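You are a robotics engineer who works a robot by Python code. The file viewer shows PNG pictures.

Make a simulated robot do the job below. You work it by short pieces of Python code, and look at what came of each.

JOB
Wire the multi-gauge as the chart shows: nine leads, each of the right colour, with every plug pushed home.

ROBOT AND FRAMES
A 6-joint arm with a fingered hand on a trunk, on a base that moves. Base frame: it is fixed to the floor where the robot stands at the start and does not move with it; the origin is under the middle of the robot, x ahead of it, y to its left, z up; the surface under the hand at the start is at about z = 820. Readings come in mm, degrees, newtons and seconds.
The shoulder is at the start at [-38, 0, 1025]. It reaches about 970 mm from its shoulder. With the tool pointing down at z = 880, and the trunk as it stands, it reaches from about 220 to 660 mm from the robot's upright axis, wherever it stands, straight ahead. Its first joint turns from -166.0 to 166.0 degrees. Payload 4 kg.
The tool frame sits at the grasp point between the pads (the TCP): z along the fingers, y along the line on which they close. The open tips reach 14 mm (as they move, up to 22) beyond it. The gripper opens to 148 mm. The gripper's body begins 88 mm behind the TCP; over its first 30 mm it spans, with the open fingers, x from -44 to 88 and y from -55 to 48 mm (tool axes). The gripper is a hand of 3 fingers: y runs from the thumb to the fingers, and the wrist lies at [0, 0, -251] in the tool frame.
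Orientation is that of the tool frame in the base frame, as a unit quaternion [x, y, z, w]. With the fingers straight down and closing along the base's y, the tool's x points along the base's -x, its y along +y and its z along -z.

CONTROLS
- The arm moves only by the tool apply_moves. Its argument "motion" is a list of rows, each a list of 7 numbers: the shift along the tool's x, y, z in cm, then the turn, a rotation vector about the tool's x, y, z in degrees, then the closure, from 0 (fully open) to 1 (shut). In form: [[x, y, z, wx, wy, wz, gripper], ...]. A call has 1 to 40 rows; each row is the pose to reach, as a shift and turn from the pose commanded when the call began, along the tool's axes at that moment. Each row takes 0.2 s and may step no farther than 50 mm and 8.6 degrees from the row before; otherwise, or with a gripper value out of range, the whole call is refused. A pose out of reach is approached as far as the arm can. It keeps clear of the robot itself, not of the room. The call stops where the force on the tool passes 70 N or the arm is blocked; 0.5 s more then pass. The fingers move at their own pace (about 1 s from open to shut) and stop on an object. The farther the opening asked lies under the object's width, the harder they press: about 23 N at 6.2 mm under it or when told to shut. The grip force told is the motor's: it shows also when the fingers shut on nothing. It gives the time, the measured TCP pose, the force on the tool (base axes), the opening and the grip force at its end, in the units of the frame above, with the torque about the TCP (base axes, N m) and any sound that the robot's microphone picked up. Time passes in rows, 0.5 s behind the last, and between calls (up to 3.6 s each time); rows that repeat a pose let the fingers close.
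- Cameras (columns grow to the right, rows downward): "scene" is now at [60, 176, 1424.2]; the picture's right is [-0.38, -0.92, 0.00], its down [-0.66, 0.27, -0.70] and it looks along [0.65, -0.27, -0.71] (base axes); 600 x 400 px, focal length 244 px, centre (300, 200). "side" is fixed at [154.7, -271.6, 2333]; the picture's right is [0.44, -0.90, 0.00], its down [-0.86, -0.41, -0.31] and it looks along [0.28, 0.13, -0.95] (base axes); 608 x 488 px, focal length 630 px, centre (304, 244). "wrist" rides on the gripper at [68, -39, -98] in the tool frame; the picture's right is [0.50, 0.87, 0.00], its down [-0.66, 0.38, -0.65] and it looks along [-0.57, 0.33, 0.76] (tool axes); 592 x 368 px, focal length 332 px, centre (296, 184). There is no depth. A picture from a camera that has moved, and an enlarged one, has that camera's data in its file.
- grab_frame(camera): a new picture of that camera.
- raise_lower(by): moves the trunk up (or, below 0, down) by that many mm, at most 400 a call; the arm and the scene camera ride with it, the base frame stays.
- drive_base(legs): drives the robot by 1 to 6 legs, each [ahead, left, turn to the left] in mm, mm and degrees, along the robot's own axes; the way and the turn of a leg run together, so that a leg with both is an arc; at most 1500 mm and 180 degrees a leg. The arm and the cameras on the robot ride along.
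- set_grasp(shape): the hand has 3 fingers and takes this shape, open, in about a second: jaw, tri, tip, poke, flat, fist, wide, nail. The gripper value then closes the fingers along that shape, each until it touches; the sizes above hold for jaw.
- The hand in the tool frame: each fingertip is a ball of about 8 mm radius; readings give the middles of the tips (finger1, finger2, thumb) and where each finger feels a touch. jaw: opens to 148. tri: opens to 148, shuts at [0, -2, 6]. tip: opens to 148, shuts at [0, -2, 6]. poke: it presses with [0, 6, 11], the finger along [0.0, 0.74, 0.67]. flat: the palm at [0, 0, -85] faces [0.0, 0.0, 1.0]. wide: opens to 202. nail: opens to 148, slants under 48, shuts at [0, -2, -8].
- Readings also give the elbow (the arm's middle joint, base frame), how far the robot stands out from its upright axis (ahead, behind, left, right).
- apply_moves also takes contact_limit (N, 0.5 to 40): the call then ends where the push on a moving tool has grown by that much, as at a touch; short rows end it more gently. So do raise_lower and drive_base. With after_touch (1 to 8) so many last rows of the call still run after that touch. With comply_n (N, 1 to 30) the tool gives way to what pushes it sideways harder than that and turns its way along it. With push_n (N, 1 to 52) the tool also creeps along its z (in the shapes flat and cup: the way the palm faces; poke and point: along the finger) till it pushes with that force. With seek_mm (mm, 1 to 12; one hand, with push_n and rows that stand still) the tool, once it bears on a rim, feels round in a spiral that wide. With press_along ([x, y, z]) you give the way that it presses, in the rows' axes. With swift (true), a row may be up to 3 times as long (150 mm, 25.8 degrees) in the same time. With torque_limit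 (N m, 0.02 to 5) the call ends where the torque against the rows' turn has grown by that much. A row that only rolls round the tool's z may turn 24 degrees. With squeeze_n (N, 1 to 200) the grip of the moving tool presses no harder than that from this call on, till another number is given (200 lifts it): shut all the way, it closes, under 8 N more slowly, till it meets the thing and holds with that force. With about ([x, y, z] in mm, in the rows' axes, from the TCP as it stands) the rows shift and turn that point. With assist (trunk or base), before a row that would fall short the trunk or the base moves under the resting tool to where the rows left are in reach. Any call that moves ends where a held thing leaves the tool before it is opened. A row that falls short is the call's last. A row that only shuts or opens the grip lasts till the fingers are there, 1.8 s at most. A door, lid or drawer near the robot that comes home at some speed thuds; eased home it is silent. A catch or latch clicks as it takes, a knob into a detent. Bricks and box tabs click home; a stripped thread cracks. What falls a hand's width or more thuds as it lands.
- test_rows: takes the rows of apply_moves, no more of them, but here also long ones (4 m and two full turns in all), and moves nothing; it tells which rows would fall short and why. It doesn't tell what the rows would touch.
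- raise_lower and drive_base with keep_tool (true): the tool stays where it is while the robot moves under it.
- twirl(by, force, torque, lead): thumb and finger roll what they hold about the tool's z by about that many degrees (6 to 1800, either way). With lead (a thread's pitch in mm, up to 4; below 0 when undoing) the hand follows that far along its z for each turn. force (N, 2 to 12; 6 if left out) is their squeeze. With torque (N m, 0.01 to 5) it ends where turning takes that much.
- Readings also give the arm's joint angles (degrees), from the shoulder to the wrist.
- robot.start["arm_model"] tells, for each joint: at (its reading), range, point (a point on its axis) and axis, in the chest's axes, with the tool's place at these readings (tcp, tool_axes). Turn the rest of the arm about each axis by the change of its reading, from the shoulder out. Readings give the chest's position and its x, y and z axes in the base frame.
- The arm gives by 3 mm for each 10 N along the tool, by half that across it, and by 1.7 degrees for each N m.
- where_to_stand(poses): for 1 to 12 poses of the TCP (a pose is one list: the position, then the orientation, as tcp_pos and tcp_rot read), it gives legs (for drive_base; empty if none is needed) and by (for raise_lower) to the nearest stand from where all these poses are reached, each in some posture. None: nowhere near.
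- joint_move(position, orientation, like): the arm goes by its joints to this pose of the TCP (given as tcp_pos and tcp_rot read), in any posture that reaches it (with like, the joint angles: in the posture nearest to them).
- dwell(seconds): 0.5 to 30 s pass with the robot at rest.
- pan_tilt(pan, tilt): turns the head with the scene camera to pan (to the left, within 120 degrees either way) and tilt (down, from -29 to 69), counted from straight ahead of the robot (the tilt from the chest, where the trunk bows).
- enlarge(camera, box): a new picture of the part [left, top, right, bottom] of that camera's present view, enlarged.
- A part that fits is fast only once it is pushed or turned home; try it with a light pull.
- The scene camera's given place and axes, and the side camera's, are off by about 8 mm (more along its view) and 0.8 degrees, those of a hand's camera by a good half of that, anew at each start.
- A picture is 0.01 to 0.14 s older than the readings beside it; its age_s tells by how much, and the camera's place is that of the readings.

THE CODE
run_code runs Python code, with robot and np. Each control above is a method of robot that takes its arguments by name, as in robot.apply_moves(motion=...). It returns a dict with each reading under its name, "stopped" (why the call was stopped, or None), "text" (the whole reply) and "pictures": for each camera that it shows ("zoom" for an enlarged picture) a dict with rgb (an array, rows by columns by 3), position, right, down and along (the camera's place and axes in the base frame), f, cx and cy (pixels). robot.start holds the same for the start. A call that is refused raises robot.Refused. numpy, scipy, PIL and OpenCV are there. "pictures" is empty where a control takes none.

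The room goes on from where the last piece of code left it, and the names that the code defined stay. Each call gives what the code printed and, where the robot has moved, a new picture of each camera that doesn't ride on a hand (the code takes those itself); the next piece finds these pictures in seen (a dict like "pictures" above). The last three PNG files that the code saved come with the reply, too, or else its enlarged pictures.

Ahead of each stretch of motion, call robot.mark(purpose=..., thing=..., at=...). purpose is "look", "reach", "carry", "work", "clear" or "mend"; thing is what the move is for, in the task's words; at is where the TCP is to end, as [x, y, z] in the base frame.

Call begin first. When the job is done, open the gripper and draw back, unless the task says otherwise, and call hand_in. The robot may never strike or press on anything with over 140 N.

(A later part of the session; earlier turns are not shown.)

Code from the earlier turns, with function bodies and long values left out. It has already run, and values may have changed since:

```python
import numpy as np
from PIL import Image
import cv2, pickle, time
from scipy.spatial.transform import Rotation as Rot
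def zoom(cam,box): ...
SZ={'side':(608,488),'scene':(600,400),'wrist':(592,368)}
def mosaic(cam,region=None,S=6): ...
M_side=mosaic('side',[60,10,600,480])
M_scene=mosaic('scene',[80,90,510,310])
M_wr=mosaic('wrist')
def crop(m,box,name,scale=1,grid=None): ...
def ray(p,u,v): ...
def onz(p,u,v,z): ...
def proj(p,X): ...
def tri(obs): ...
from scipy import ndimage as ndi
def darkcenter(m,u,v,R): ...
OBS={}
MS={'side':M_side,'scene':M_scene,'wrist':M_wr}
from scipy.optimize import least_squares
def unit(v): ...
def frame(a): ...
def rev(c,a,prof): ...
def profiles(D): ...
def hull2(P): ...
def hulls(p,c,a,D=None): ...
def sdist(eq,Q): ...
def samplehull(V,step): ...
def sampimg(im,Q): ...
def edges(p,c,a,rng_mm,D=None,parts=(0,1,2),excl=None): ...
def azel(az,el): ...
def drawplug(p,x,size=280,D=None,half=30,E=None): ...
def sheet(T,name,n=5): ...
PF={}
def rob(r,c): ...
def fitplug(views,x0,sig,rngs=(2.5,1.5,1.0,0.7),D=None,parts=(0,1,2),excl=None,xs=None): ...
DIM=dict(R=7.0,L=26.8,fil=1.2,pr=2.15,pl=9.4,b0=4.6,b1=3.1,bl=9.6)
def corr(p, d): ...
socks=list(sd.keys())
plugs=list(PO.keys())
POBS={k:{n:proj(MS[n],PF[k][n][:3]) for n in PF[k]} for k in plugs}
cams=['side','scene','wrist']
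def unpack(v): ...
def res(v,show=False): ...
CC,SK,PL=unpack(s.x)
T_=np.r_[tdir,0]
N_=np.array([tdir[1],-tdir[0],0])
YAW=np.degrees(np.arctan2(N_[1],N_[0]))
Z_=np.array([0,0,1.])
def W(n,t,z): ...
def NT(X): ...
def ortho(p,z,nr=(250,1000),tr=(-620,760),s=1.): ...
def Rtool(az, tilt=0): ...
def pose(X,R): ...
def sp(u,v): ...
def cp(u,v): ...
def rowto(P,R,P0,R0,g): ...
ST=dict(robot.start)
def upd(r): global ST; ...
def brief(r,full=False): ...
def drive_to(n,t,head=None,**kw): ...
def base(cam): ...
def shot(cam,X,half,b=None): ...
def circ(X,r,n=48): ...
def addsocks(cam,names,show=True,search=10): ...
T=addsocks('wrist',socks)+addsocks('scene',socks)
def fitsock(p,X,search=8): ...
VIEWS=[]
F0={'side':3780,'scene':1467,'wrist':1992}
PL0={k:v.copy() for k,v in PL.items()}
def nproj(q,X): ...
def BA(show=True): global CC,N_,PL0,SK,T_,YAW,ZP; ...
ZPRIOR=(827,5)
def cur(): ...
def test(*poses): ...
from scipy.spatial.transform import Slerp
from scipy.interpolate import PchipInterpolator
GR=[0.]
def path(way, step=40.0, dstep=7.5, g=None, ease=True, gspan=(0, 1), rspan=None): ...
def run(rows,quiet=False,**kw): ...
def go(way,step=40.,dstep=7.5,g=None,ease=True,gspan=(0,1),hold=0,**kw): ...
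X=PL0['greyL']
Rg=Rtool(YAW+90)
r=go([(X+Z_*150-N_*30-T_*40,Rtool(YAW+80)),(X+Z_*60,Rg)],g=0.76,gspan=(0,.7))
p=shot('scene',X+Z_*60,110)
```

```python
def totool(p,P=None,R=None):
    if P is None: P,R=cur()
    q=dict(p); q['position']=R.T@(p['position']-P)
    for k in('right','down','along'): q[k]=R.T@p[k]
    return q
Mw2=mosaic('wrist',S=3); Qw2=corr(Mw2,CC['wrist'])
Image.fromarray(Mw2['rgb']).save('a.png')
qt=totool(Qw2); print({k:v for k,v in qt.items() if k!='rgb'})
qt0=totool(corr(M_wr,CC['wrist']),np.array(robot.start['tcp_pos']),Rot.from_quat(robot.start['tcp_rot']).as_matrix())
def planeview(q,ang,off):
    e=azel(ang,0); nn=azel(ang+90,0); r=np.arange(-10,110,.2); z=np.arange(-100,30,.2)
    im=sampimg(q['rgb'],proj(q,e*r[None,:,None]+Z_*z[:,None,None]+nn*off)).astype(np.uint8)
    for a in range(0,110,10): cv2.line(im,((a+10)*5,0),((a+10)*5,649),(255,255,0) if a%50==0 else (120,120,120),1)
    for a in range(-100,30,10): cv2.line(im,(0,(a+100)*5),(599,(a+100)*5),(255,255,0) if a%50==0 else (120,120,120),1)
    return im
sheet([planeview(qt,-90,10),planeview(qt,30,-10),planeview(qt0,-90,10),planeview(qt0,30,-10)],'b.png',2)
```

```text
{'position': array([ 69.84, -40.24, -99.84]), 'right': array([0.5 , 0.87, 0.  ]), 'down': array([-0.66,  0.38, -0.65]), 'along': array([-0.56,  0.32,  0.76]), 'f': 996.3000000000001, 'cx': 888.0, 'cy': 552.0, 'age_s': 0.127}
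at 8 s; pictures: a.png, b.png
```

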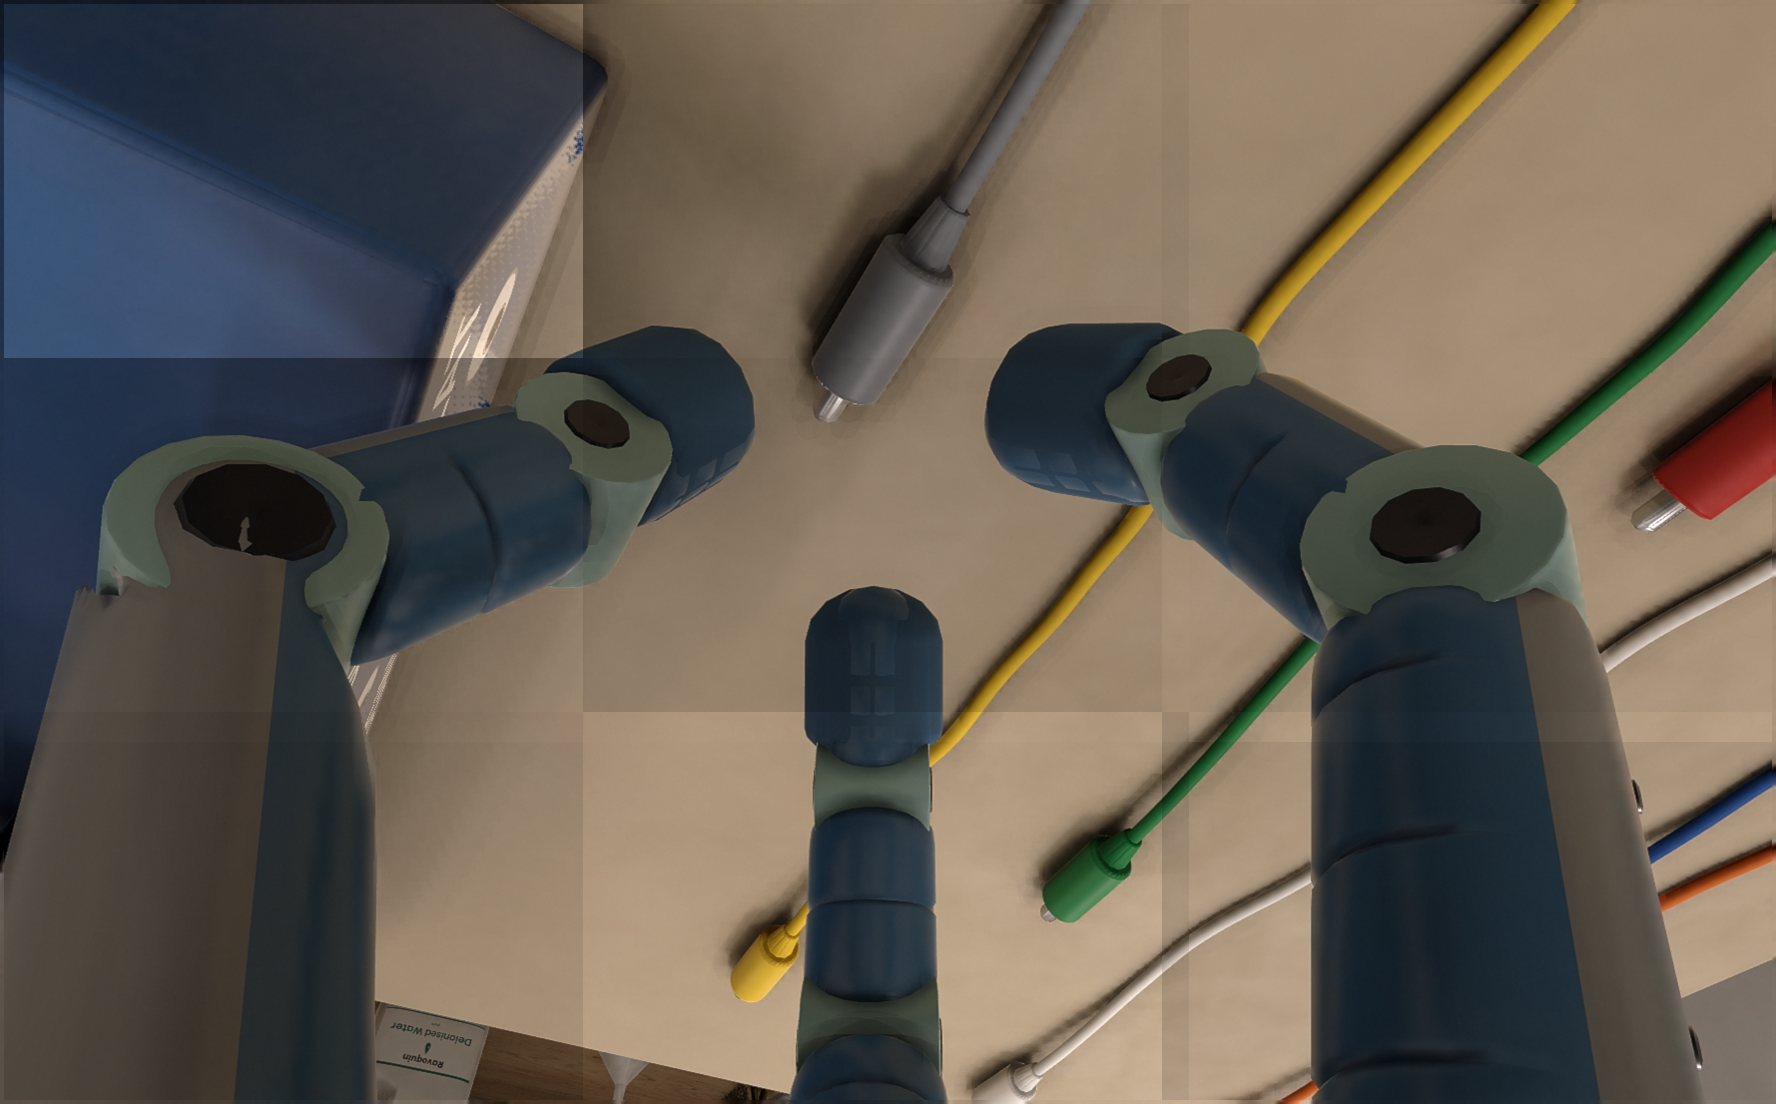

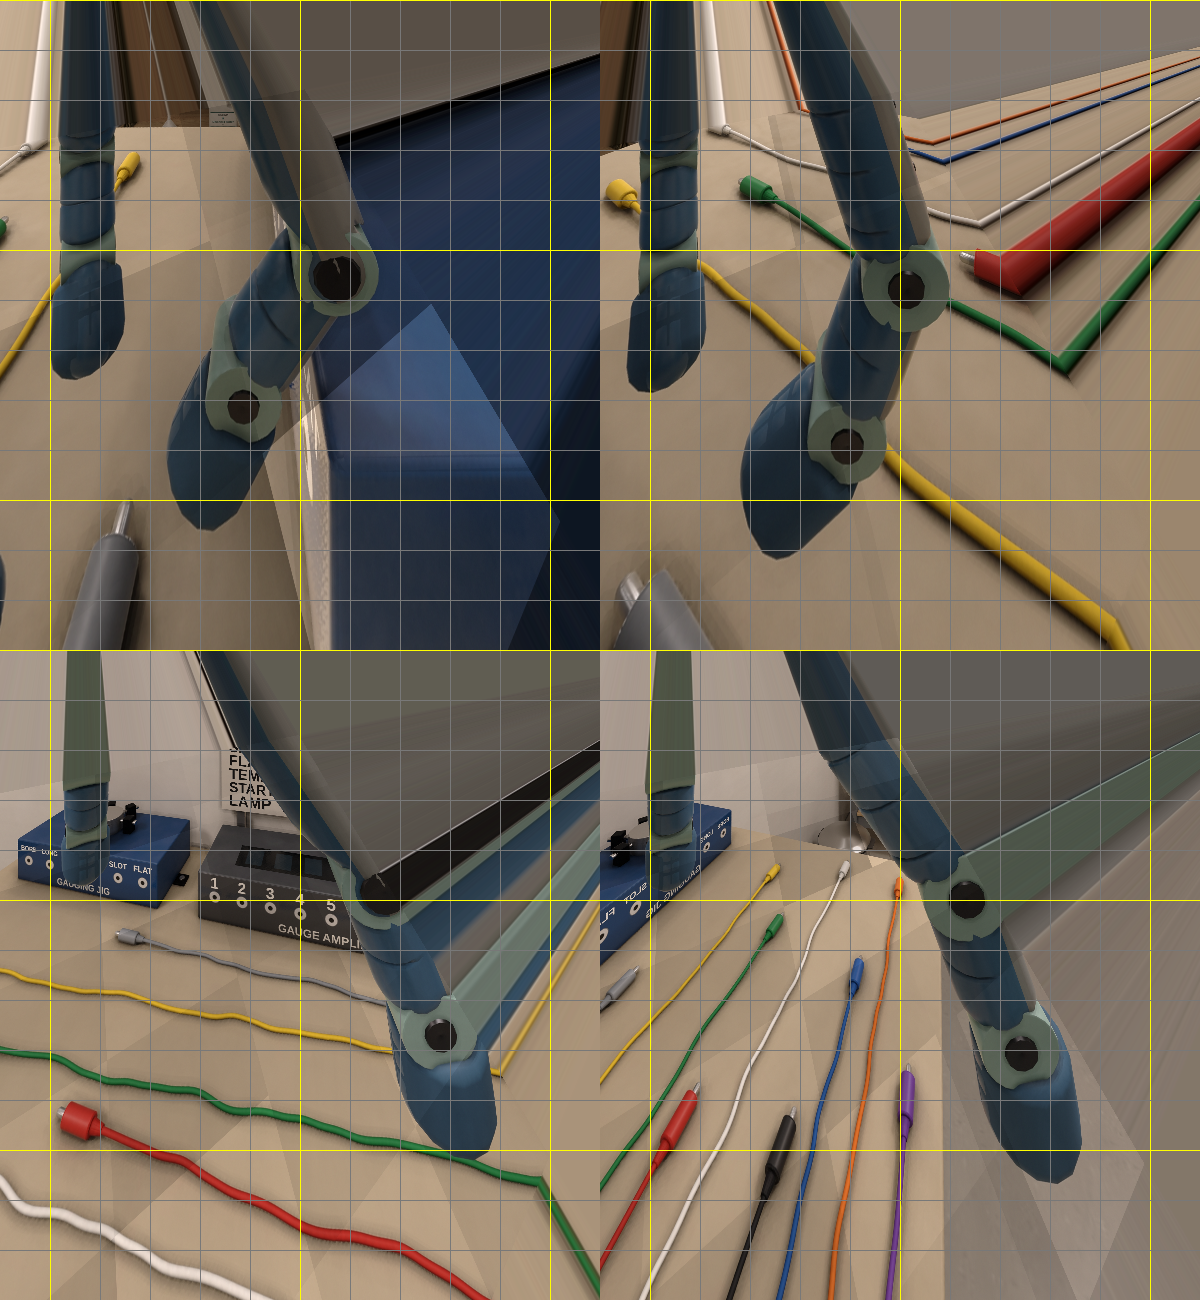

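```python
PAZ={k:(PF[k]['scene'][3]+0.0) for k in plugs}
for k in plugs:
    x,q,E=fitplug([corr(MS[c],CC[c]) for c in PF[k]],[*PL0[k],PAZ[k],0],[2,2,2,5,1],rngs=(1.,.7)); PAZ[k]=x[3]
print({k:round(v-YAW,1) for k,v in PAZ.items()})
def addplugs(cam,names,b=None,rngs=(4,2.5,1.5,1.,.7),new=True):
    b=b or base(cam); obs={}; T=[]
    for k in names:
        p=shot(cam,PL0[k],30,b)
        if p is None: continue
        x,q,E=fitplug([p],[*PL0[k],PAZ[k],0],[6,6,6,1,1],rngs=rngs); T.append(drawplug(p,x)); print(k,NT(x[:3]-PL0[k]),x[3]-PAZ[k],x[4],q)
        if q[1]>.75: obs[k]=nproj(p,x[:3])
    if new: VIEWS.append((cam,{k:v for k,v in b.items() if k!='rgb'},obs))
    else: VIEWS[-1][2].update(obs)
    return T
sheet(addplugs('wrist',['greyL','yellowL','greenL']),'a.png',3); BA()
AM=robot.start['arm_model']; JI=[0,1,3,4,5,6]
def fk(q,chest=None,allp=False):
    cp_,ca=chest or (np.array(ST['chest position']),np.array(ST['chest axes']).T)
    R=np.eye(3); t=np.zeros(3); pts=[]
    for i in JI:
        a=unit(AM['axis'][i]); p=np.array(AM['point'][i]); pts.append(R@p+t)
        Ri=Rot.from_rotvec(a*np.radians(q[i]-AM['at'][i])).as_matrix(); t=R@(p-Ri@p)+t; R=R@Ri
    P=cp_+ca@(R@np.array(AM['tcp'])+t); Rt=ca@R@np.array(AM['tool_axes']).T
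    return (P,Rt,[cp_+ca@p for p in pts]) if allp else (P,Rt)
print(fk(ST['joint angles']),cur())
def ik(P,R,q0,chest=None):
    q0=np.array(q0,float)
    def res(v):
        q=q0.copy(); q[JI]=v; p,r=fk(q,chest); return np.r_[p-P,np.degrees(Rot.from_matrix(R@r.T).as_rotvec())*3]
    s=least_squares(res,q0[JI],method='lm'); q=q0.copy(); q[JI]=(s.x+180)%360-180
    return q,np.linalg.norm(s.fun)
def Rpen(az,th,top='thumb',roll=0):
    # plug points along azimuth az; the tool's z leans th degrees from straight down toward it; 'top' is the finger over the plug
    a=azel(az,0); t=np.radians(th); z=a*np.sin(t)-Z_*np.cos(t); up=a*np.cos(t)+Z_*np.sin(t)
    y=-up; R=np.stack([np.cross(y,z),y,z],1)
    if top=='f1': R=R@Rot.from_euler('z',-120,degrees=True).as_matrix()
    return Rot.from_rotvec(a*np.radians(roll)).as_matrix()@R
print(Rpen(0,90,'f1')@azel(30,0))
c0=(np.array(ST['chest position']),np.array(ST['chest axes']).T)
for top in('thumb','f1'):
  for (dn,dt) in ((0,0),(-60,100)):
    ch=(c0[0]+N_*dn+T_*dt,c0[1]); print(top,dn,dt)
    qm,e=ik(SK['4']-N_*20+Z_*10,Rpen(YAW,58,top),[0,30,0,110,0,-50,0],ch)
    for k in ['BORE','1','4','C','LAMP']:
        q,e=ik(SK[k]-N_*20+Z_*10,Rpen(YAW,58,top),qm,ch); print('  ',k,q.round(0),round(e,1))
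    for k in ['greyL','yellowL','orangeL','purpleL','greyR','whiteR','orangeR','purpleR']:
        q=qm
        for f in np.linspace(.2,1,5): q,e=ik((1-f)*SK['4']+f*PL0[k]+Z_*12,Rpen(YAW+f*(90 if k[-1]=='L' else -90),58,top),q,ch)
        print('  ',k,q.round(0),round(e,1))
```

```text
{'yellowL': np.float64(94.8), 'whiteL': np.float64(92.5), 'greenL': np.float64(94.7), 'greyL': np.float64(91.2), 'orangeL': np.float64(90.9), 'blueL': np.float64(90.7), 'yellowR': np.float64(-86.0), 'whiteR': np.float64(-87.9), 'greenR': np.float64(-85.8), 'greyR': np.float64(-90.4), 'orangeR': np.float64(-89.6), 'blueR': np.float64(-89.7), 'redR': np.float64(-89.8), 'blackR': np.float64(-87.2), 'purpleR': np.float64(-89.8), 'redL': np.float64(90.8), 'blackL': np.float64(93.2), 'purpleL': np.float64(90.7)}
greyL [1.13 4.89 1.53] -1.143325370081726 -0.12939032459715993 (0.04, 0.88, 129)
yellowL [2.19 3.03 1.29] -0.5503554358489424 0.04876280160921126 (0.07, 0.96, 81)
greenL [3.86 2.48 2.2 ] -0.6438392731033389 0.2750075632840826 (0.12, 0.96, 105)
wrist 13 rms px 0.09 view shift [ 0.17  0.24 -0.14 -0.02  0.01 -0.06]
scene 17 rms px 0.07 view shift [ 0.15 -0.08  0.01  0.02  0.02 -0.  ]
side 33 rms px 0.2 view shift [ 0. -0. -0. -0. -0.  0.]
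scene 35 rms px 0.31 view shift [-0.15  0.09 -0.01 -0.02 -0.02  0.  ]
wrist 18 rms px 0.17 view shift [-0.16 -0.24  0.15  0.02 -0.03  0.06]
wrist 3 rms px 0.16 view shift [ 0.01 -0.01 -0.01  0.    0.01 -0.  ]
{'side': array([ 2.38, -1.23, -8.71, -0.46, -0.16,  0.03]), 'scene': array([-2.97, 12.1 ,  8.16, -0.4 , -0.17, -0.01]), 'wrist': array([ 3.42,  0.28, -4.49,  0.58, -0.17, -0.07])}
wrist sd [0.54 2.12 2.47 0.07 0.07 0.08]
yaw,n,zs,zp,tj,dj,ta,da,ts [ -12.82  792.76  859.86  827.18  593.87   47.09  231.6    44.12 -245.69 -346.06 -446.43] sd [0.09 0.73 3.24 3.21 1.22 0.08 0.97 0.06 1.2  1.31 1.43]
(array([798.81, 170.75, 888.43]), array([[-0.22, -0.97, -0.  ],
       [-0.97,  0.22,  0.  ],
       [-0.  ,  0.  , -1.  ]])) (array([798. , 171.5, 888.2]), array([[-0.22, -0.97, -0.  ],
       [-0.97,  0.22,  0.  ],
       [-0.  ,  0.  , -1.  ]]))
[ 0. -0.  1.]
thumb 0 0
   BORE [-57.  90.   0.  12. 111. -52.  88.] 11.5
   1 [-33.  47.   0. 109.  44. -46. 162.] 0.0
   4 [-18.  43.   0. 121.  22. -50. 173.] 0.0
   C [  13.   42.    0.  122.  -15.  -50. -175.] 0.0
   LAMP [  46.   56.    0.   86.  -70.  -44. -140.] 0.0
   greyL [ -16.   60.    0.   79.  -99.  -54. -139.] 0.0
   yellowL [ -38.   64.    0.   70.  -87.  -39. -132.] 0.0
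   orangeL [ -58.   55.    0.  102.  -39.  -39. -172.] 0.0
   purpleL [-38.  48.   0. 141. -44. -64. 164.] 0.0
   greyR [ 17.  60.   0.  77.  98. -53. 137.] 0.0
   whiteR [-13.  46.   0. 122. 105. -61. 176.] 0.0
   orangeR [ -16.   47.    0.  143.   96.  -57. -160.] 0.0
   purpleR [  36.   48.    0.  142.   45.  -65. -163.] 0.0
thumb -60 100
   BORE [-49.  74.   0.  43.  97. -44. 105.] 0.0
   1 [-19.  46.   0. 107.  27. -41. 167.] 0.0
   4 [ -4.  44.   0. 113.   5. -43. 178.] 0.0
   C [  23.   47.    0.  105.  -33.  -41. -164.] 0.0
   LAMP [  48.   73.    0.   46.  -96.  -43. -107.] 0.0
   greyL [  -6.   64.    0.   67. -110.  -63. -132.] 0.0
   yellowL [ -27.   63.    0.   72.  -95.  -47. -132.] 0.0
   orangeL [ -45.   51.    0.  111.  -51.  -46. -173.] 0.0
   purpleL [-15.  46.   0. 140. -67. -61. 164.] 0.0
   greyR [ 24.  75.   0.  42. 110. -53. 112.] 0.0
   whiteR [  1.  48.   0. 113.  96. -58. 167.] 0.0
   orangeR [   4.   45.    0.  135.   81.  -58. -170.] 0.0
   purpleR [  43.   48.    0.  123.   46.  -52. -178.] 0.0
f1 0 0
   BORE [-57.  90.   0.  12. 111. -52. -32.] 11.5
   1 [-33.  47.   0. 109.  44. -46.  42.] 0.0
   4 [-18.  43.   0. 121.  22. -50.  53.] 0.0
   C [ 13.  42.   0. 122. -15. -51.  64.] 0.0
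   LAMP [ 46.  56.   0.  86. -70. -44. 100.] 0.0
   greyL [-16.  60.   0.  79. -99. -54. 101.] 0.0
   yellowL [-38.  64.   0.  70. -87. -39. 108.] 0.0
   orangeL [-58.  55.   0. 102. -39. -39.  68.] 0.0
   purpleL [-38.  48.   0. 141. -44. -64.  44.] 0.0
   greyR [ 17.  60.   0.  77.  98. -53.  17.] 0.0
   whiteR [-13.  46.   0. 122. 105. -61.  56.] 0.0
   orangeR [-16.  47.   0. 143.  96. -57.  80.] 0.0
   purpleR [ 36.  48.   0. 142.  45. -65.  77.] 0.0
f1 -60 100
   BORE [-49.  74.   0.  43.  97. -44. -15.] 0.0
   1 [-19.  46.   0. 107.  27. -41.  47.] 0.0
   4 [ -4.  44.   0. 113.   5. -43.  58.] 0.0
   C [ 23.  47.   0. 105. -33. -41.  76.] 0.0
   LAMP [ 48.  73.   0.  46. -96. -43. 133.] 0.0
   greyL [  -6.   64.    0.   67. -110.  -63.  108.] 0.0
   yellowL [-27.  63.   0.  72. -95. -47. 108.] 0.0
   orangeL [-45.  51.   0. 111. -51. -46.  67.] 0.0
   purpleL [-15.  46.   0. 140. -67. -61.  44.] 0.0
   greyR [ 24.  75.   0.  42. 110. -53.  -9.] 0.0
   whiteR [  1.  48.   0. 113.  96. -58.  47.] 0.0
   orangeR [  4.  45.   0. 135.  81. -58.  70.] 0.0
   purpleR [ 43.  48.   0. 123.  47. -52.  62.] 0.0
at 8 s; pictures: a.png
```

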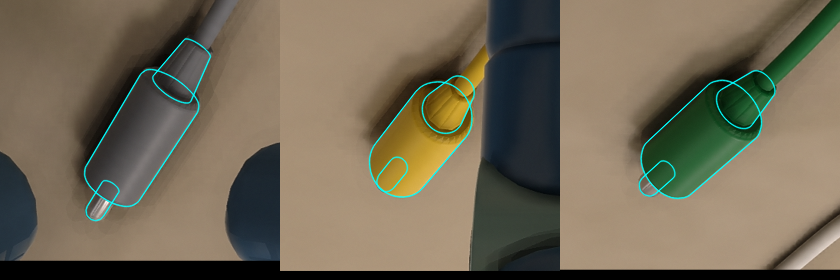

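```python
qt=totool(corr(Mw2,CC['wrist'])); print(qt['position'])
qt0=totool(corr(M_wr,CC['wrist']),np.array(robot.start['tcp_pos']),Rot.from_quat(robot.start['tcp_rot']).as_matrix())
def onplane(q,u,v,nn,off):
    d=ray(q,u,v); return q['position']+d*(off-q['position']@nn)/(d@nn)
for nm,ang,sg,pts in(('thumb',-90,1,[(255,511),(597,423)]),('f1',30,-1,[(1425,522),(1178,376)])):
    for (u,v),off in zip(pts,(10.5,9.5)):
        X=onplane(qt,u,v,azel(ang+90,0),sg*off); print(nm,round(X@azel(ang,0),1),round(X[2],1))
im=Mw2['rgb'].copy()
d=np.random.randn(2000,3); d/=np.linalg.norm(d,axis=1)[:,None]
for t in ST['fingertips']:
    for rr,col in((8,(255,255,0)),(10,(0,255,255))):
        V,_=hull2(proj(qt,np.array(t)+rr*d)); cv2.polylines(im,[np.round(V).astype(np.int32)],True,col,1)
Image.fromarray(im[250:900,450:1350]).save('a.png')
# the hand camera's body, from the start pictures
Qs=corr(M_side,CC['side']); Qc=corr(M_scene,CC['scene'])
q1=totool(Qc,np.array(robot.start['tcp_pos']),Rot.from_quat(robot.start['tcp_rot']).as_matrix()); q2=totool(Qs,np.array(robot.start['tcp_pos']),Rot.from_quat(robot.start['tcp_rot']).as_matrix())
T=[]
for q in(q1,q2):
    X=qt['position']; k=q['f']/((X-q['position'])@q['along']); uv=proj(q,X); size=500; s=size/(125*k)
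    t=cv2.warpAffine(q['rgb'],np.array([[s,0,size/2-s*uv[0]],[0,s,size/2-s*uv[1]]]),(size,size),flags=cv2.INTER_CUBIC)
    for rr in(1,10,20): cv2.circle(t,(250,250),rr*4,(255,255,0),1)
    T.append(t)
sheet(T,'b.png',2)
```

```text
[  71.48  -37.31 -100.16]
thumb 54.9 -43.9
thumb 35.5 -16.0
f1 54.0 -44.4
f1 42.5 -12.7
at 8 s; pictures: a.png, b.png
```

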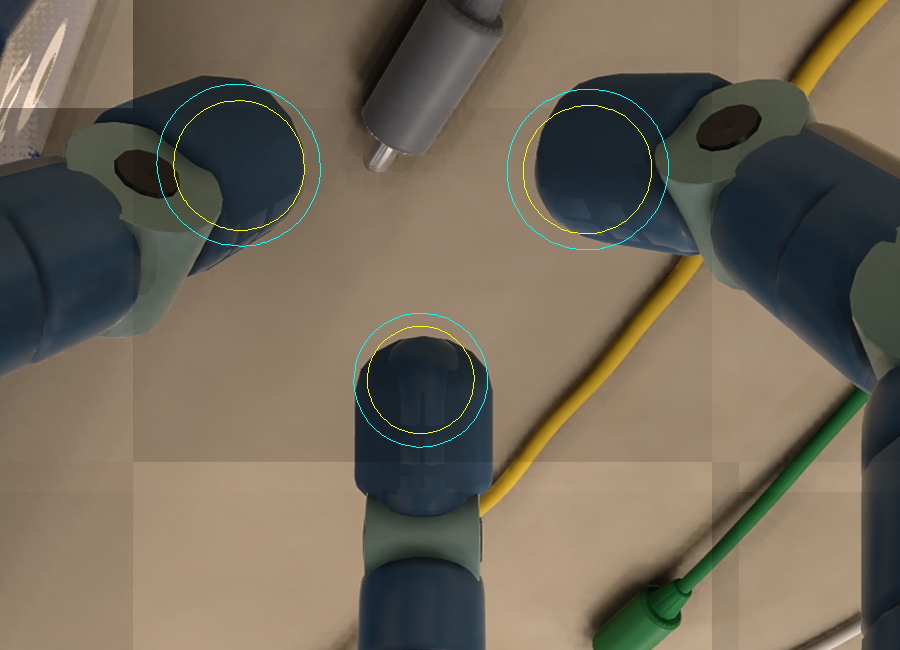

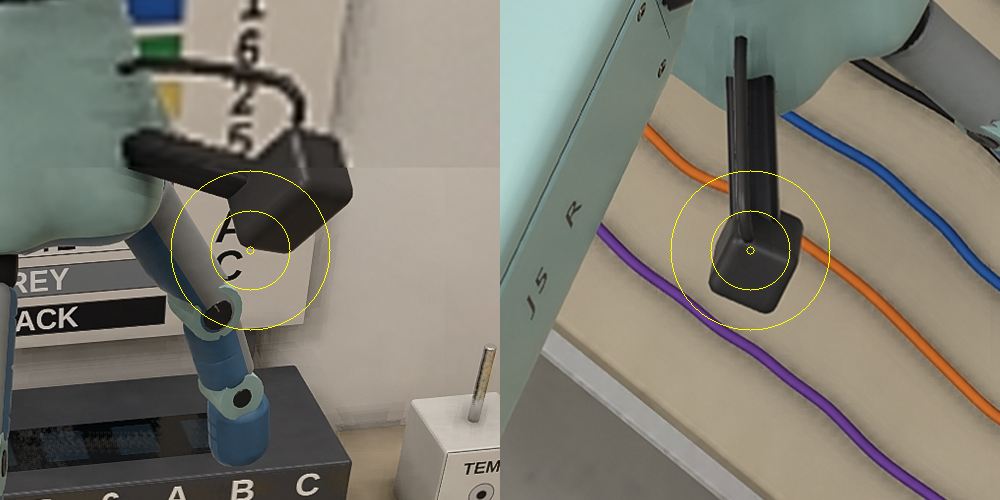

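```python
UT=azel(30,0); TH_=60.
def tcp_for(Mw,R,r): return Mw-R@(-0.5*r*UT+np.array([0,0,6.]))
def handpts(P,R,r=23):
    pts=[np.array([0,0,-251.]),np.array([80,-42,-112.])]
    for a in(30,150,-90): pts+=[azel(a,0)*r+[0,0,6],azel(a,0)*55+[0,0,-44]]
    return np.array([NT(P+R@p) for p in pts])
Pa=W(600,300,980); Ra=Rtool(YAW+90); qa,e=ik(Pa,Ra,ST['joint angles']); print(qa,e)
Pb=W(650,320,960); Rb=Rpen(PAZ['greyL'],TH_,'f1'); qb,e=ik(Pb,Rb,[-16,60,0,79,-99,-54,101]); print(qb,e)
for f in np.linspace(0,1,9):
    P,R=fk(qa+(qb-qa)*f); h=handpts(P,R); print(round(f,2),NT(P),'max n',h[:,0].max().round(),'min z',h[:,2].min().round())
```

```text
[ -39.06   28.11    0.     93.87   -6.07   52.24 -137.56] 3.4707219160657244e-13
[-15.47  37.15   0.   105.3  -95.74 -55.63  95.56] 2.893701299124347e-13
0.0 [600. 300. 980.] max n 655.0 min z 974.0
0.12 [670.19 285.21 966.71] max n 709.0 min z 956.0
0.25 [727.11 280.1  963.81] max n 745.0 min z 949.0
0.38 [766.06 285.12 965.91] max n 779.0 min z 949.0
0.5 [783.89 297.77 968.31] max n 800.0 min z 955.0
0.62 [779.32 313.34 968.21] max n 799.0 min z 950.0
0.75 [753.16 325.9  965.21] max n 784.0 min z 943.0
0.88 [708.36 329.63 961.28] max n 752.0 min z 941.0
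1.0 [650. 320. 960.] max n 699.0 min z 947.0
at 8 s; pictures: none, as the robot has not moved
```

```python
Pa=W(650,320,980); Pb=W(700,325,950)
qb,e=ik(Pb,Rb,qb)
r=go([(W(725,342,935),Rtool(YAW+90)),(Pa,Ra)],g=0.797)
pp=pose(Pb,Rb)
r=upd(robot.joint_move(position=pp[:3],orientation=pp[3:],like=[float(v) for v in qb])); brief(r,True)
Image.fromarray(base('wrist')['rgb']).save('w.png')
```

```text
t 9.4 ntz [648.72 319.3  979.  ] F(ntz) [0.23 0.36 0.4 ] gap 30.6 gf 0.1 stop None
time_s: 14.1
tcp_pos: [756.0, 160.6, 950.6]
tcp_rot: [0.508, 0.7, 0.457, -0.206]
wrist_force: [0.3, 1.0, 0.1]
moment: [0.01, 0.01, 0.02]
finger_gap: 30.2
gripper_force: 0.1
shape: jaw
fingertips: [[20.6, 11.2, 6.5], [-19.0, 10.6, 5.8], [0.6, -22.5, 5.9]]
joint angles: [-14.5, 43.4, 0.0, 93.4, -100.1, -57.2, 102.3]
elbow: [478.4, -65.1, 1331.6]
trunk travel left (down, up): [-275.0, 42.0]
robot x, y, heading: [190.1, -71.6, -12.9]
stands out: [563.0, 278.0, 380.0, 260.0]
chest position: [135.6, -60.3, 1128.4]
chest axes: [[0.9661, -0.2216, -0.1325], [0.2235, 0.9747, 0.0], [0.1292, -0.0296, 0.9912]]
head pan, tilt: [-22.6, 45.3]
at 14 s; pictures: scene, side, w.png
```

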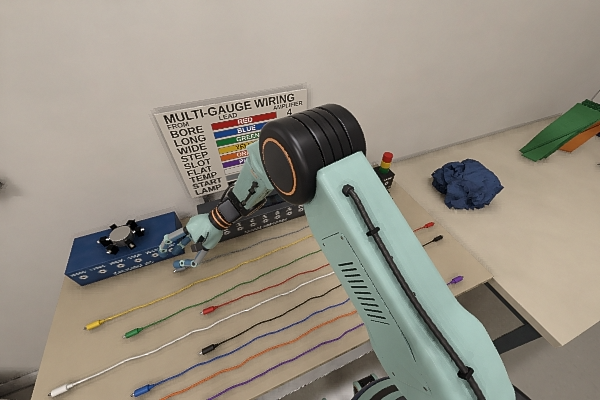

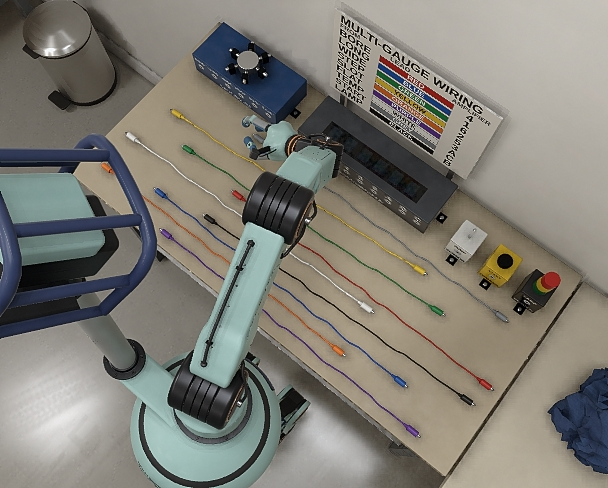

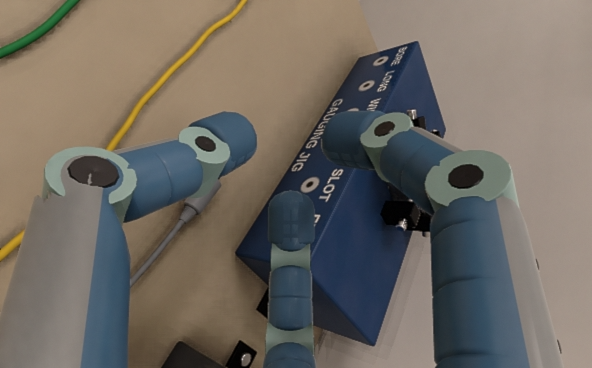

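```python
T=addsocks('wrist',['BORE','LONG','SLOT']); sheet(T,'a.png',3); BA()
print(NT(PL0['greyL']),ZP)
for nm,a in (('jig right bottom',(521,281)),('amp left bottom',(571,321))):
    print(nm,NT(onz(corr(M_side,CC['side']),a[0]/.4+360,a[1]/.4+60,ZP-7)))
def links(r):
    # centre lines of the fingers in the tool frame with radii
    out=[]
    for a,dip in((30,(42.5,-12.7)),(150,(42.5,-12.7)),(-90,(35.5,-16))):
        e=azel(a,0); k=r-25
        J=[e*r+[0,0,6],e*(dip[0]+.75*k)+[0,0,dip[1]-.25*k],e*(54.5+.35*k)+[0,0,-44-.25*k],e*33+[0,0,-97]]
        for (p,q),rad in zip(zip(J,J[1:]),(10,10,11.5)):
            out+=[np.r_[p+(q-p)*f,rad] for f in np.linspace(0,1,7)]
    out+=[np.r_[79,-42,-112,19]]
    return np.array(out)
def boxes():
    zt=ZP-7; n0=SK['1']@N_
    B={'jig':(n0,n0+130,SK['FLAT']@T_-33,SK['BORE']@T_+33,zt+75),'amp':(n0,n0+130,SK['C']@T_-31,SK['1']@T_+31,zt+80)}
    for k,h in(('TEMP',132),('START',91),('LAMP',155)):
        t=SK[k]@T_; B[k]=(n0,n0+70,t-32,t+32,zt+76); B[k+'top']=(n0+18,n0+52,t-17,t+17,zt+h)
    return B
def clearance(P,R,r):
    L=links(r); X=np.array([NT(P+R@l[:3]) for l in L]); o={}
    for k,(a,b,c,d,z) in boxes().items():
        dd=np.sqrt(np.maximum(0,np.maximum(a-X[:,0],X[:,0]-b))**2+np.maximum(0,np.maximum(c-X[:,1],X[:,1]-d))**2+np.maximum(0,X[:,2]-z)**2)-L[:,3]
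        if dd.min()<25: o[k]=(round(dd.min(),1),int(dd.argmin()))
    o['table']=(round((X[:,2]-L[:,3]).min()-(ZP-7),1),int((X[:,2]-L[:,3]).argmin()))
    return o
PINCH=6.0
for k in('greyL','greyR','yellowR'):
    a=azel(PAZ[k],0); R=Rpen(PAZ[k],TH_,'f1'); Mw=PL0[k]-a*(DIM['L']/2-PINCH)+Z_*2
    print(k,clearance(tcp_for(Mw,R,23),R,23))
```

```text
wrist BORE d(t,z) [2.01 1.44] 0.94 [-2.01 -1.44  3.29  1.  ] [-1.29 -1.75  8.37  1.  ] True
wrist LONG d(t,z) [1.46 1.3 ] 0.94 [-1.46 -1.3   3.3   1.  ] [-0.77 -1.63  8.37  1.  ] True
wrist SLOT d(t,z) [-0.09  0.96] 0.94 [ 0.09 -0.96  3.29  1.  ] [ 0.41 -1.3   8.33  1.  ] True
wrist 13 rms px 0.1 view shift [ 0.34  0.25 -0.44 -0.01  0.05 -0.04]
scene 17 rms px 0.05 view shift [ 0.06 -0.04 -0.19  0.   -0.    0.01]
side 33 rms px 0.24 view shift [ 0.  0. -0. -0. -0. -0.]
scene 35 rms px 0.32 view shift [-0.07  0.06  0.19 -0.    0.   -0.01]
wrist 18 rms px 0.23 view shift [-0.38 -0.31  0.1   0.08 -0.04  0.07]
wrist 3 rms px 0.55 view shift [ 0.11  0.06 -0.1  -0.01  0.04  0.  ]
wrist 3 rms px 0.3 view shift [-0.05 -0.    0.43 -0.06 -0.06 -0.03]
{'side': array([ 2.63,  2.23, -3.92, -0.31, -0.15, -0.08]), 'scene': array([-1.48, 12.68, 10.38, -0.3 , -0.3 , -0.05]), 'wrist': array([ 3.6 , -0.71, -3.64,  0.39, -0.22, -0.21])}
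wrist sd [0.44 0.4  0.73 0.05 0.05 0.07]
yaw,n,zs,zp,tj,dj,ta,da,ts [ -12.74  792.84  860.96  827.73  591.62   46.98  230.24   43.98 -245.44 -345.45 -445.44] sd [0.08 0.68 0.86 0.85 1.   0.07 0.87 0.05 1.17 1.27 1.39]
[737.71 344.81 827.73] 827.7272790682755
jig right bottom [796.71 331.83 820.73]
amp left bottom [793.12 257.12 820.73]
greyL {'jig': (np.float64(10.1), 27), 'amp': (np.float64(5.7), 38), 'table': (np.float64(-1.0), 21)}
greyR {'START': (np.float64(-3.9), 56), 'STARTtop': (np.float64(9.0), 63), 'LAMP': (np.float64(21.6), 46), 'table': (np.float64(-1.0), 21)}
yellowR {'amp': (np.float64(22.0), 63), 'table': (np.float64(-1.0), 21)}
at 14 s; pictures: a.png
```

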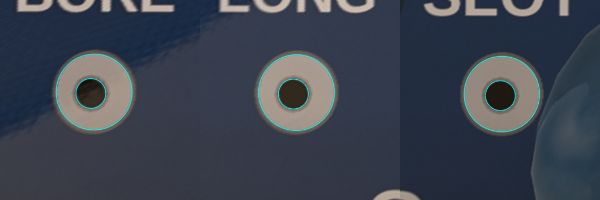

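```python
PL={k:np.r_[PL0[k],PAZ[k],0] for k in plugs}
def tipsW():
    P,R=cur(); return np.array([P+R@np.array(t) for t in ST['fingertips']])
def lowmid():
    t=np.array(ST['fingertips']); return (t[1]+t[2])/2
def grasp_pose(x,h,az=None,mid=None):
    az=x[3] if az is None else az; R=Rpen(az,TH_,'f1'); Mw=x[:3]-azel(x[3],0)*(DIM['L']/2-PINCH); Mw[2]=ZP+h
    return Mw-R@(lowmid() if mid is None else mid),R
def tipmask(p,extra=0.8):
    P,R=cur(); t=np.array(ST['fingertips']); Hs=[]
    d=Rot.random(150,random_state=1).apply([0,0,1.])
    for i,(a,dip) in enumerate(((30,(42.5,-12.7)),(150,(42.5,-12.7)),(-90,(35.5,-16)))):
        e=azel(a,0); k=t[i]@e-25; off=t[i]-e*(t[i]@e); off[2]-=6
        J=[t[i],e*(dip[0]+.75*k)+[0,0,dip[1]-.25*k]+off,e*(54.5+.35*k)+[0,0,-44-.25*k],e*40+[0,0,-80]]
        J[0]=J[0]+unit(J[1]-J[0])*2.5
        for (A,B),rad in zip(zip(J,J[1:]),(10.3,10,11.5)):
            X=np.vstack([A+d*(rad+extra),B+d*(rad+extra)])@R.T+P
            X=X[(X-p['position'])@p['along']>5]
            if len(X)>10: Hs.append(hull2(proj(p,X))[1])
    return lambda Q:np.any([sdist(e,Q)<0 for e in Hs],0)
def seeplug(x,sig=(4,4,.5,4,1),cam='wrist',rngs=(3,2,1.2,.7,.5),name='a.png',half=32):
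    p=shot(cam,x[:3],half); m=tipmask(p)
    y,q,E=fitplug([p],x,sig,rngs=rngs,excl=m)
    t=drawplug(p,y,size=500,half=half); 
    if name: Image.fromarray(t).save(name)
    return y,q,t
P,R=grasp_pose(PL['greyL'],27)
r=go([(P+Z_*35-N_*6,R),(P,R)],step=30); print(ST['fingertips'])
y,q,t=seeplug(PL['greyL']); print(NT(y[:3]-PL['greyL'][:3]),y[3]-PL['greyL'][3],y[4],q)
Image.fromarray(base('wrist')['rgb']).save('w.png')
Image.fromarray(shot('scene',P,70)['rgb']).save('b.png')
```

```text
t 15.6 ntz [739.56 338.51 865.8 ] F(ntz) [-0.15 -0.24  0.  ] gap 30.2 gf 0.0 stop None
[[20.6, 11.2, 6.5], [-19.0, 10.6, 5.8], [0.6, -22.5, 5.9]]
[-0.55 -2.16 -0.03] -2.2829225625739866 0.0829693031972943 (0.07, 0.94, 32)
at 16 s; pictures: scene, side, a.png, w.png, b.png
```

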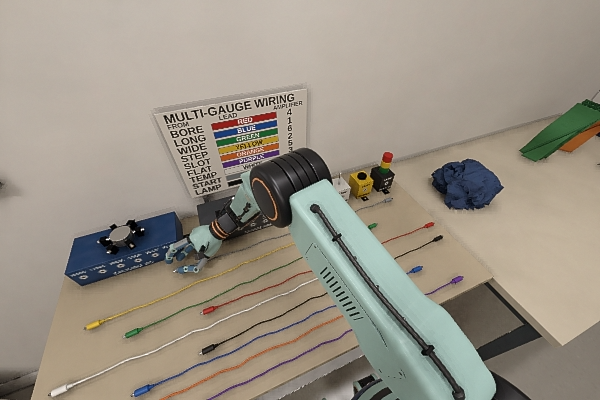

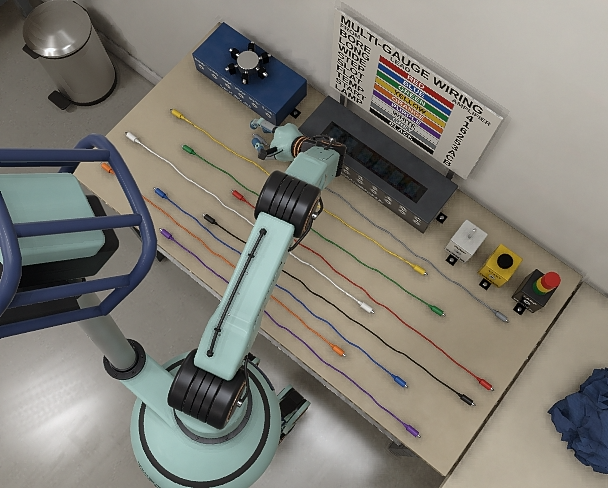

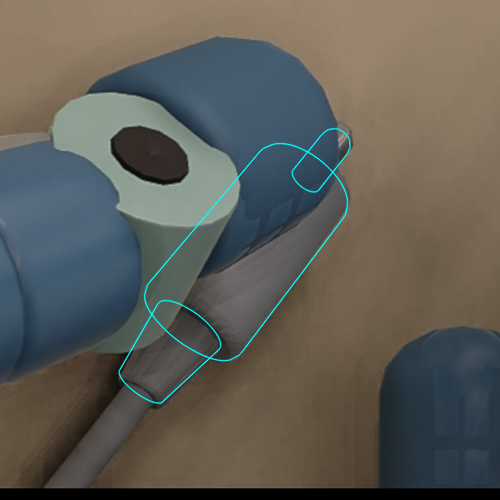

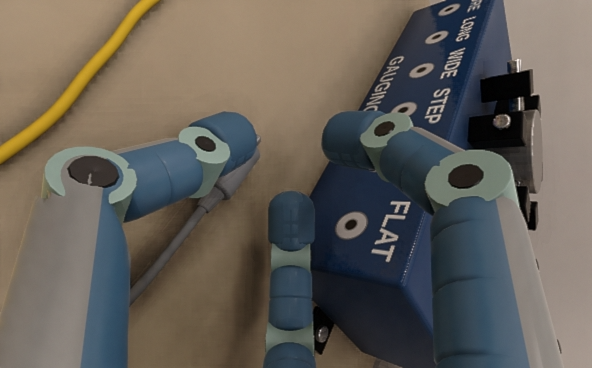

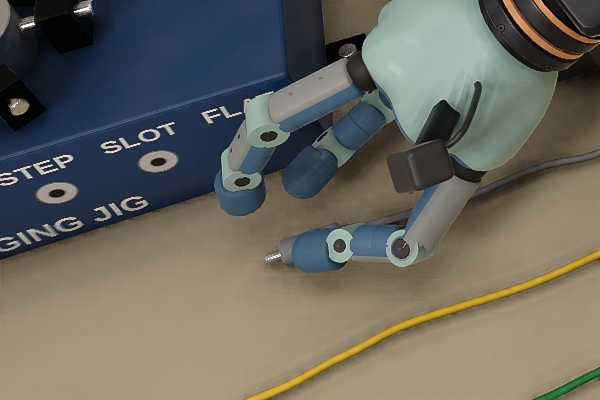

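```python
T=addsocks('wrist',['BORE','LONG','WIDE','FLAT']); BA()
PL={k:np.r_[PL0[k],PAZ[k],0] for k in plugs}; print(NT(PL0['greyL']))
P,R=grasp_pose(PL['greyL'],-1.5)
r=go([(P+Z_*9,R)],step=12,ease=False)
r=go([(P,R)],step=1.5,ease=False,contact_limit=2.5); brief(r,True); print([NT(t) for t in tipsW()])
Image.fromarray(shot('wrist',PL0['greyL'],35)['rgb']).save('w.png')
Image.fromarray(shot('scene',P,50)['rgb']).save('b.png')
```

```text
wrist BORE d(t,z) [ 0.05 -0.56] 0.96 [-0.05  0.56  3.22  1.  ] [0.86 0.38 8.23 1.  ] True
wrist LONG d(t,z) [ 0.05 -0.55] 0.95 [-0.05  0.55  3.24  1.  ] [0.76 0.34 8.23 1.  ] True
wrist WIDE d(t,z) [ 0.01 -0.52] 0.95 [-0.01  0.52  3.25  1.  ] [0.7  0.32 8.24 1.  ] True
wrist FLAT d(t,z) [-0.47 -0.46] 0.96 [0.47 0.46 3.26 1.  ] [0.73 0.23 8.25 1.  ] True
wrist 13 rms px 0.1 view shift [ 0.35  0.22 -0.49 -0.01  0.05 -0.04]
scene 17 rms px 0.06 view shift [ 0.08 -0.03 -0.21 -0.   -0.    0.  ]
side 33 rms px 0.24 view shift [ 0.  0. -0. -0. -0. -0.]
scene 35 rms px 0.33 view shift [-0.08  0.05  0.21  0.   -0.   -0.  ]
wrist 18 rms px 0.23 view shift [-0.4  -0.31  0.12  0.08 -0.04  0.06]
wrist 3 rms px 0.53 view shift [ 0.12  0.08 -0.15 -0.02  0.05  0.  ]
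wrist 3 rms px 0.2 view shift [-0.27  0.12  0.35 -0.06 -0.08 -0.03]
wrist 4 rms px 0.22 view shift [ 0.21 -0.12  0.16  0.01  0.02  0.01]
{'side': array([ 2.56,  2.28, -2.96, -0.31, -0.15, -0.06]), 'scene': array([-1.69, 12.81, 10.73, -0.31, -0.28, -0.03]), 'wrist': array([ 3.75, -0.83, -3.37,  0.4 , -0.22, -0.18])}
wrist sd [0.39 0.32 0.69 0.04 0.05 0.07]
yaw,n,zs,zp,tj,dj,ta,da,ts [ -12.76  792.51  860.85  827.63  591.71   46.96  230.5    43.95 -244.9  -344.85 -444.78] sd [0.07 0.62 0.74 0.75 0.94 0.06 0.83 0.04 1.09 1.17 1.28]
[737.41 345.04 827.63]
t 16.3 ntz [736.91 337.23 848.5 ] F(ntz) [0.8  0.08 0.3 ] gap 30.2 gf 0.2 stop None
t 18.4 ntz [736.77 337.4  841.6 ] F(ntz) [0.27 0.16 1.2 ] gap 29.0 gf 0.1 stop stopped in row 7: the force on the tool changed by as much as was asked; the commanded pose now lies on the row's line, as far along as the tool got
time_s: 18.4
tcp_pos: [793.1, 166.3, 841.6]
tcp_rot: [0.507, 0.701, 0.456, -0.206]
wrist_force: [0.3, 0.1, 1.2]
moment: [0.0, 0.03, 0.0]
finger_gap: 29.0
gripper_force: 0.1
shape: jaw
fingertips: [[20.6, 11.2, 6.5], [-19.9, 12.1, 5.3], [0.1, -22.2, 5.8]]
touch: [-, -, [-5.4, -23.5, 15.7]]
joint angles: [-14.6, 60.5, 0.0, 78.0, -99.1, -56.9, 100.4]
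elbow: [525.4, -61.3, 1229.2]
joints allow a turn about the tool's z of: [70.0, -270.0]
trunk travel left (down, up): [-275.0, 42.0]
robot x, y, heading: [190.1, -71.6, -12.9]
stands out: [600.0, 278.0, 395.0, 260.0]
chest position: [135.5, -60.4, 1128.4]
chest axes: [[0.9661, -0.2216, -0.1324], [0.2236, 0.9747, 0.0001], [0.1291, -0.0297, 0.9912]]
head pan, tilt: [-22.6, 45.3]
stopped in row 7: the force on the tool changed by as much as was asked; the commanded pose now lies on the row's line, as far along as the tool got
[array([735.88, 354.71, 858.68]), array([757.18, 336.81, 829.2 ]), array([717.47, 336.56, 829.22])]
at 18 s; pictures: scene, side, w.png, b.png
```

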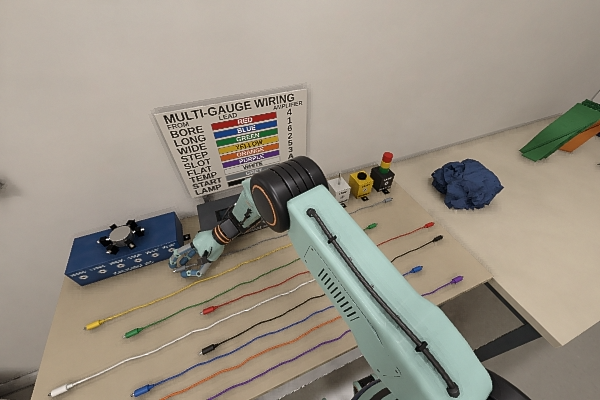

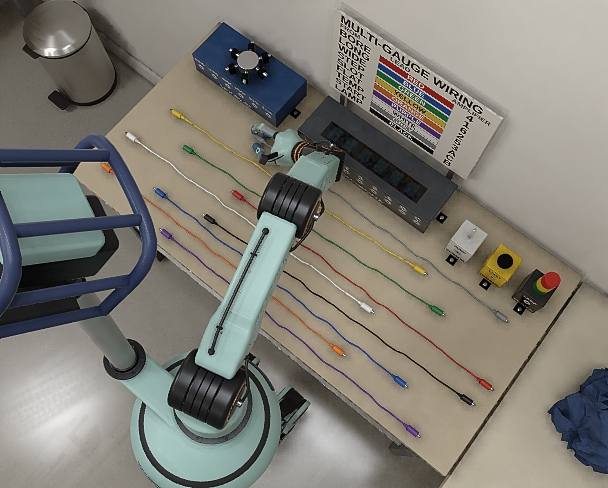

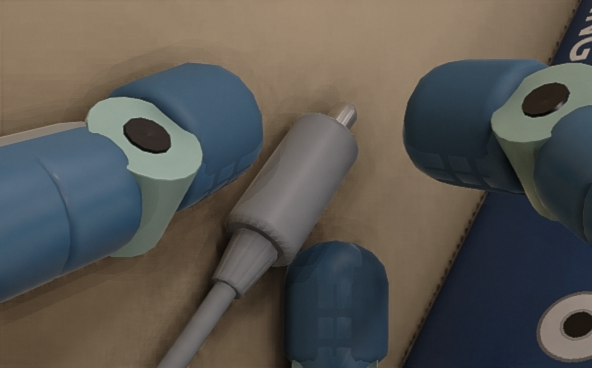

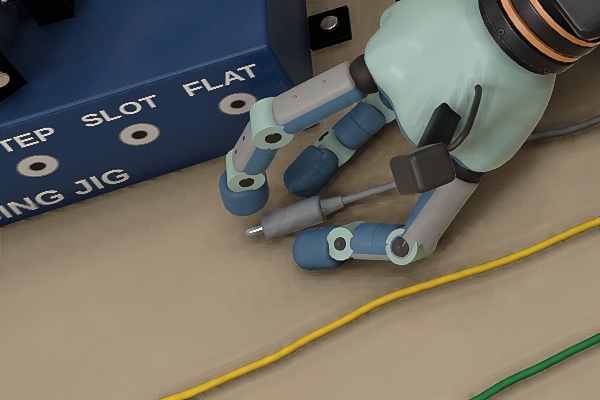

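```python
y,q,t=seeplug(PL['greyL'],sig=(4,4,2,4,1),name=None); print(NT(y[:3]),y[3]-YAW,y[4],q)
def closerows(r0=22.6,r1=16.8,pre=0.6,n=3):
    P,R=cur(); dn=R.T@(-Z_); rows=[]
    for f in np.linspace(0,1,n+1)[1:]:
        r=r0+(r1-r0)*f; d=-UT*0.5*(r0-r)+dn*pre*min(1,2*f)
        rows.append([*map(float,d/10),0,0,0,float(1-2*(r-8)/148.2)])
    return rows+[rows[-1][:6]+[1.0]]
r=run(closerows(),squeeze_n=15); brief(r,True); print([NT(t) for t in tipsW()])
y2,q,t=seeplug(y,sig=(3,3,2,5,5),name='a.png'); print(NT(y2[:3]),y2[3]-YAW,y2[4],q)
Image.fromarray(shot('wrist',PL0['greyL'],35)['rgb']).save('w.png')
Image.fromarray(shot('scene',P,40)['rgb']).save('b.png')
```

```text
[736.39 343.31 829.22] 90.48867971334332 0.5294245115784348 (0.06, 0.91, 105)
t 19.7 ntz [736.5  337.24 837.7 ] F(ntz) [-0.01 -0.41  0.4 ] gap 18.5 gf 8.3 stop None
time_s: 19.7
tcp_pos: [792.8, 166.2, 837.7]
tcp_rot: [0.507, 0.701, 0.456, -0.206]
wrist_force: [-0.1, -0.4, 0.4]
moment: [0.03, 0.02, -0.02]
finger_gap: 18.5
gripper_force: 8.3
shape: jaw
fingertips: [[6.0, 3.1, 0.9], [-9.2, 8.7, 3.0], [0.8, -13.7, 4.0]]
touch: [-, [-9.1, 1.9, 4.1], [-3.3, -10.8, 5.0]]
joint angles: [-14.5, 60.9, 0.0, 77.9, -99.0, -56.9, 100.0]
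elbow: [524.9, -61.8, 1230.9]
joints allow a turn about the tool's z of: [70.0, -270.0]
trunk travel left (down, up): [-275.0, 42.0]
robot x, y, heading: [190.1, -71.6, -12.9]
stands out: [600.0, 278.0, 384.0, 260.0]
chest position: [135.6, -60.4, 1128.4]
chest axes: [[0.9661, -0.2216, -0.1325], [0.2235, 0.9747, 0.0], [0.1292, -0.0296, 0.9912]]
head pan, tilt: [-22.6, 45.3]
[array([736.12, 341.37, 843.1 ]), array([748.6 , 338.27, 833.03]), array([724.21, 337.4 , 830.4 ])]
[736.35 343.43 829.94] 93.69224525055273 11.981805834519818 (0.13, 0.86, 49)
at 20 s; pictures: scene, side, a.png, w.png, b.png
```

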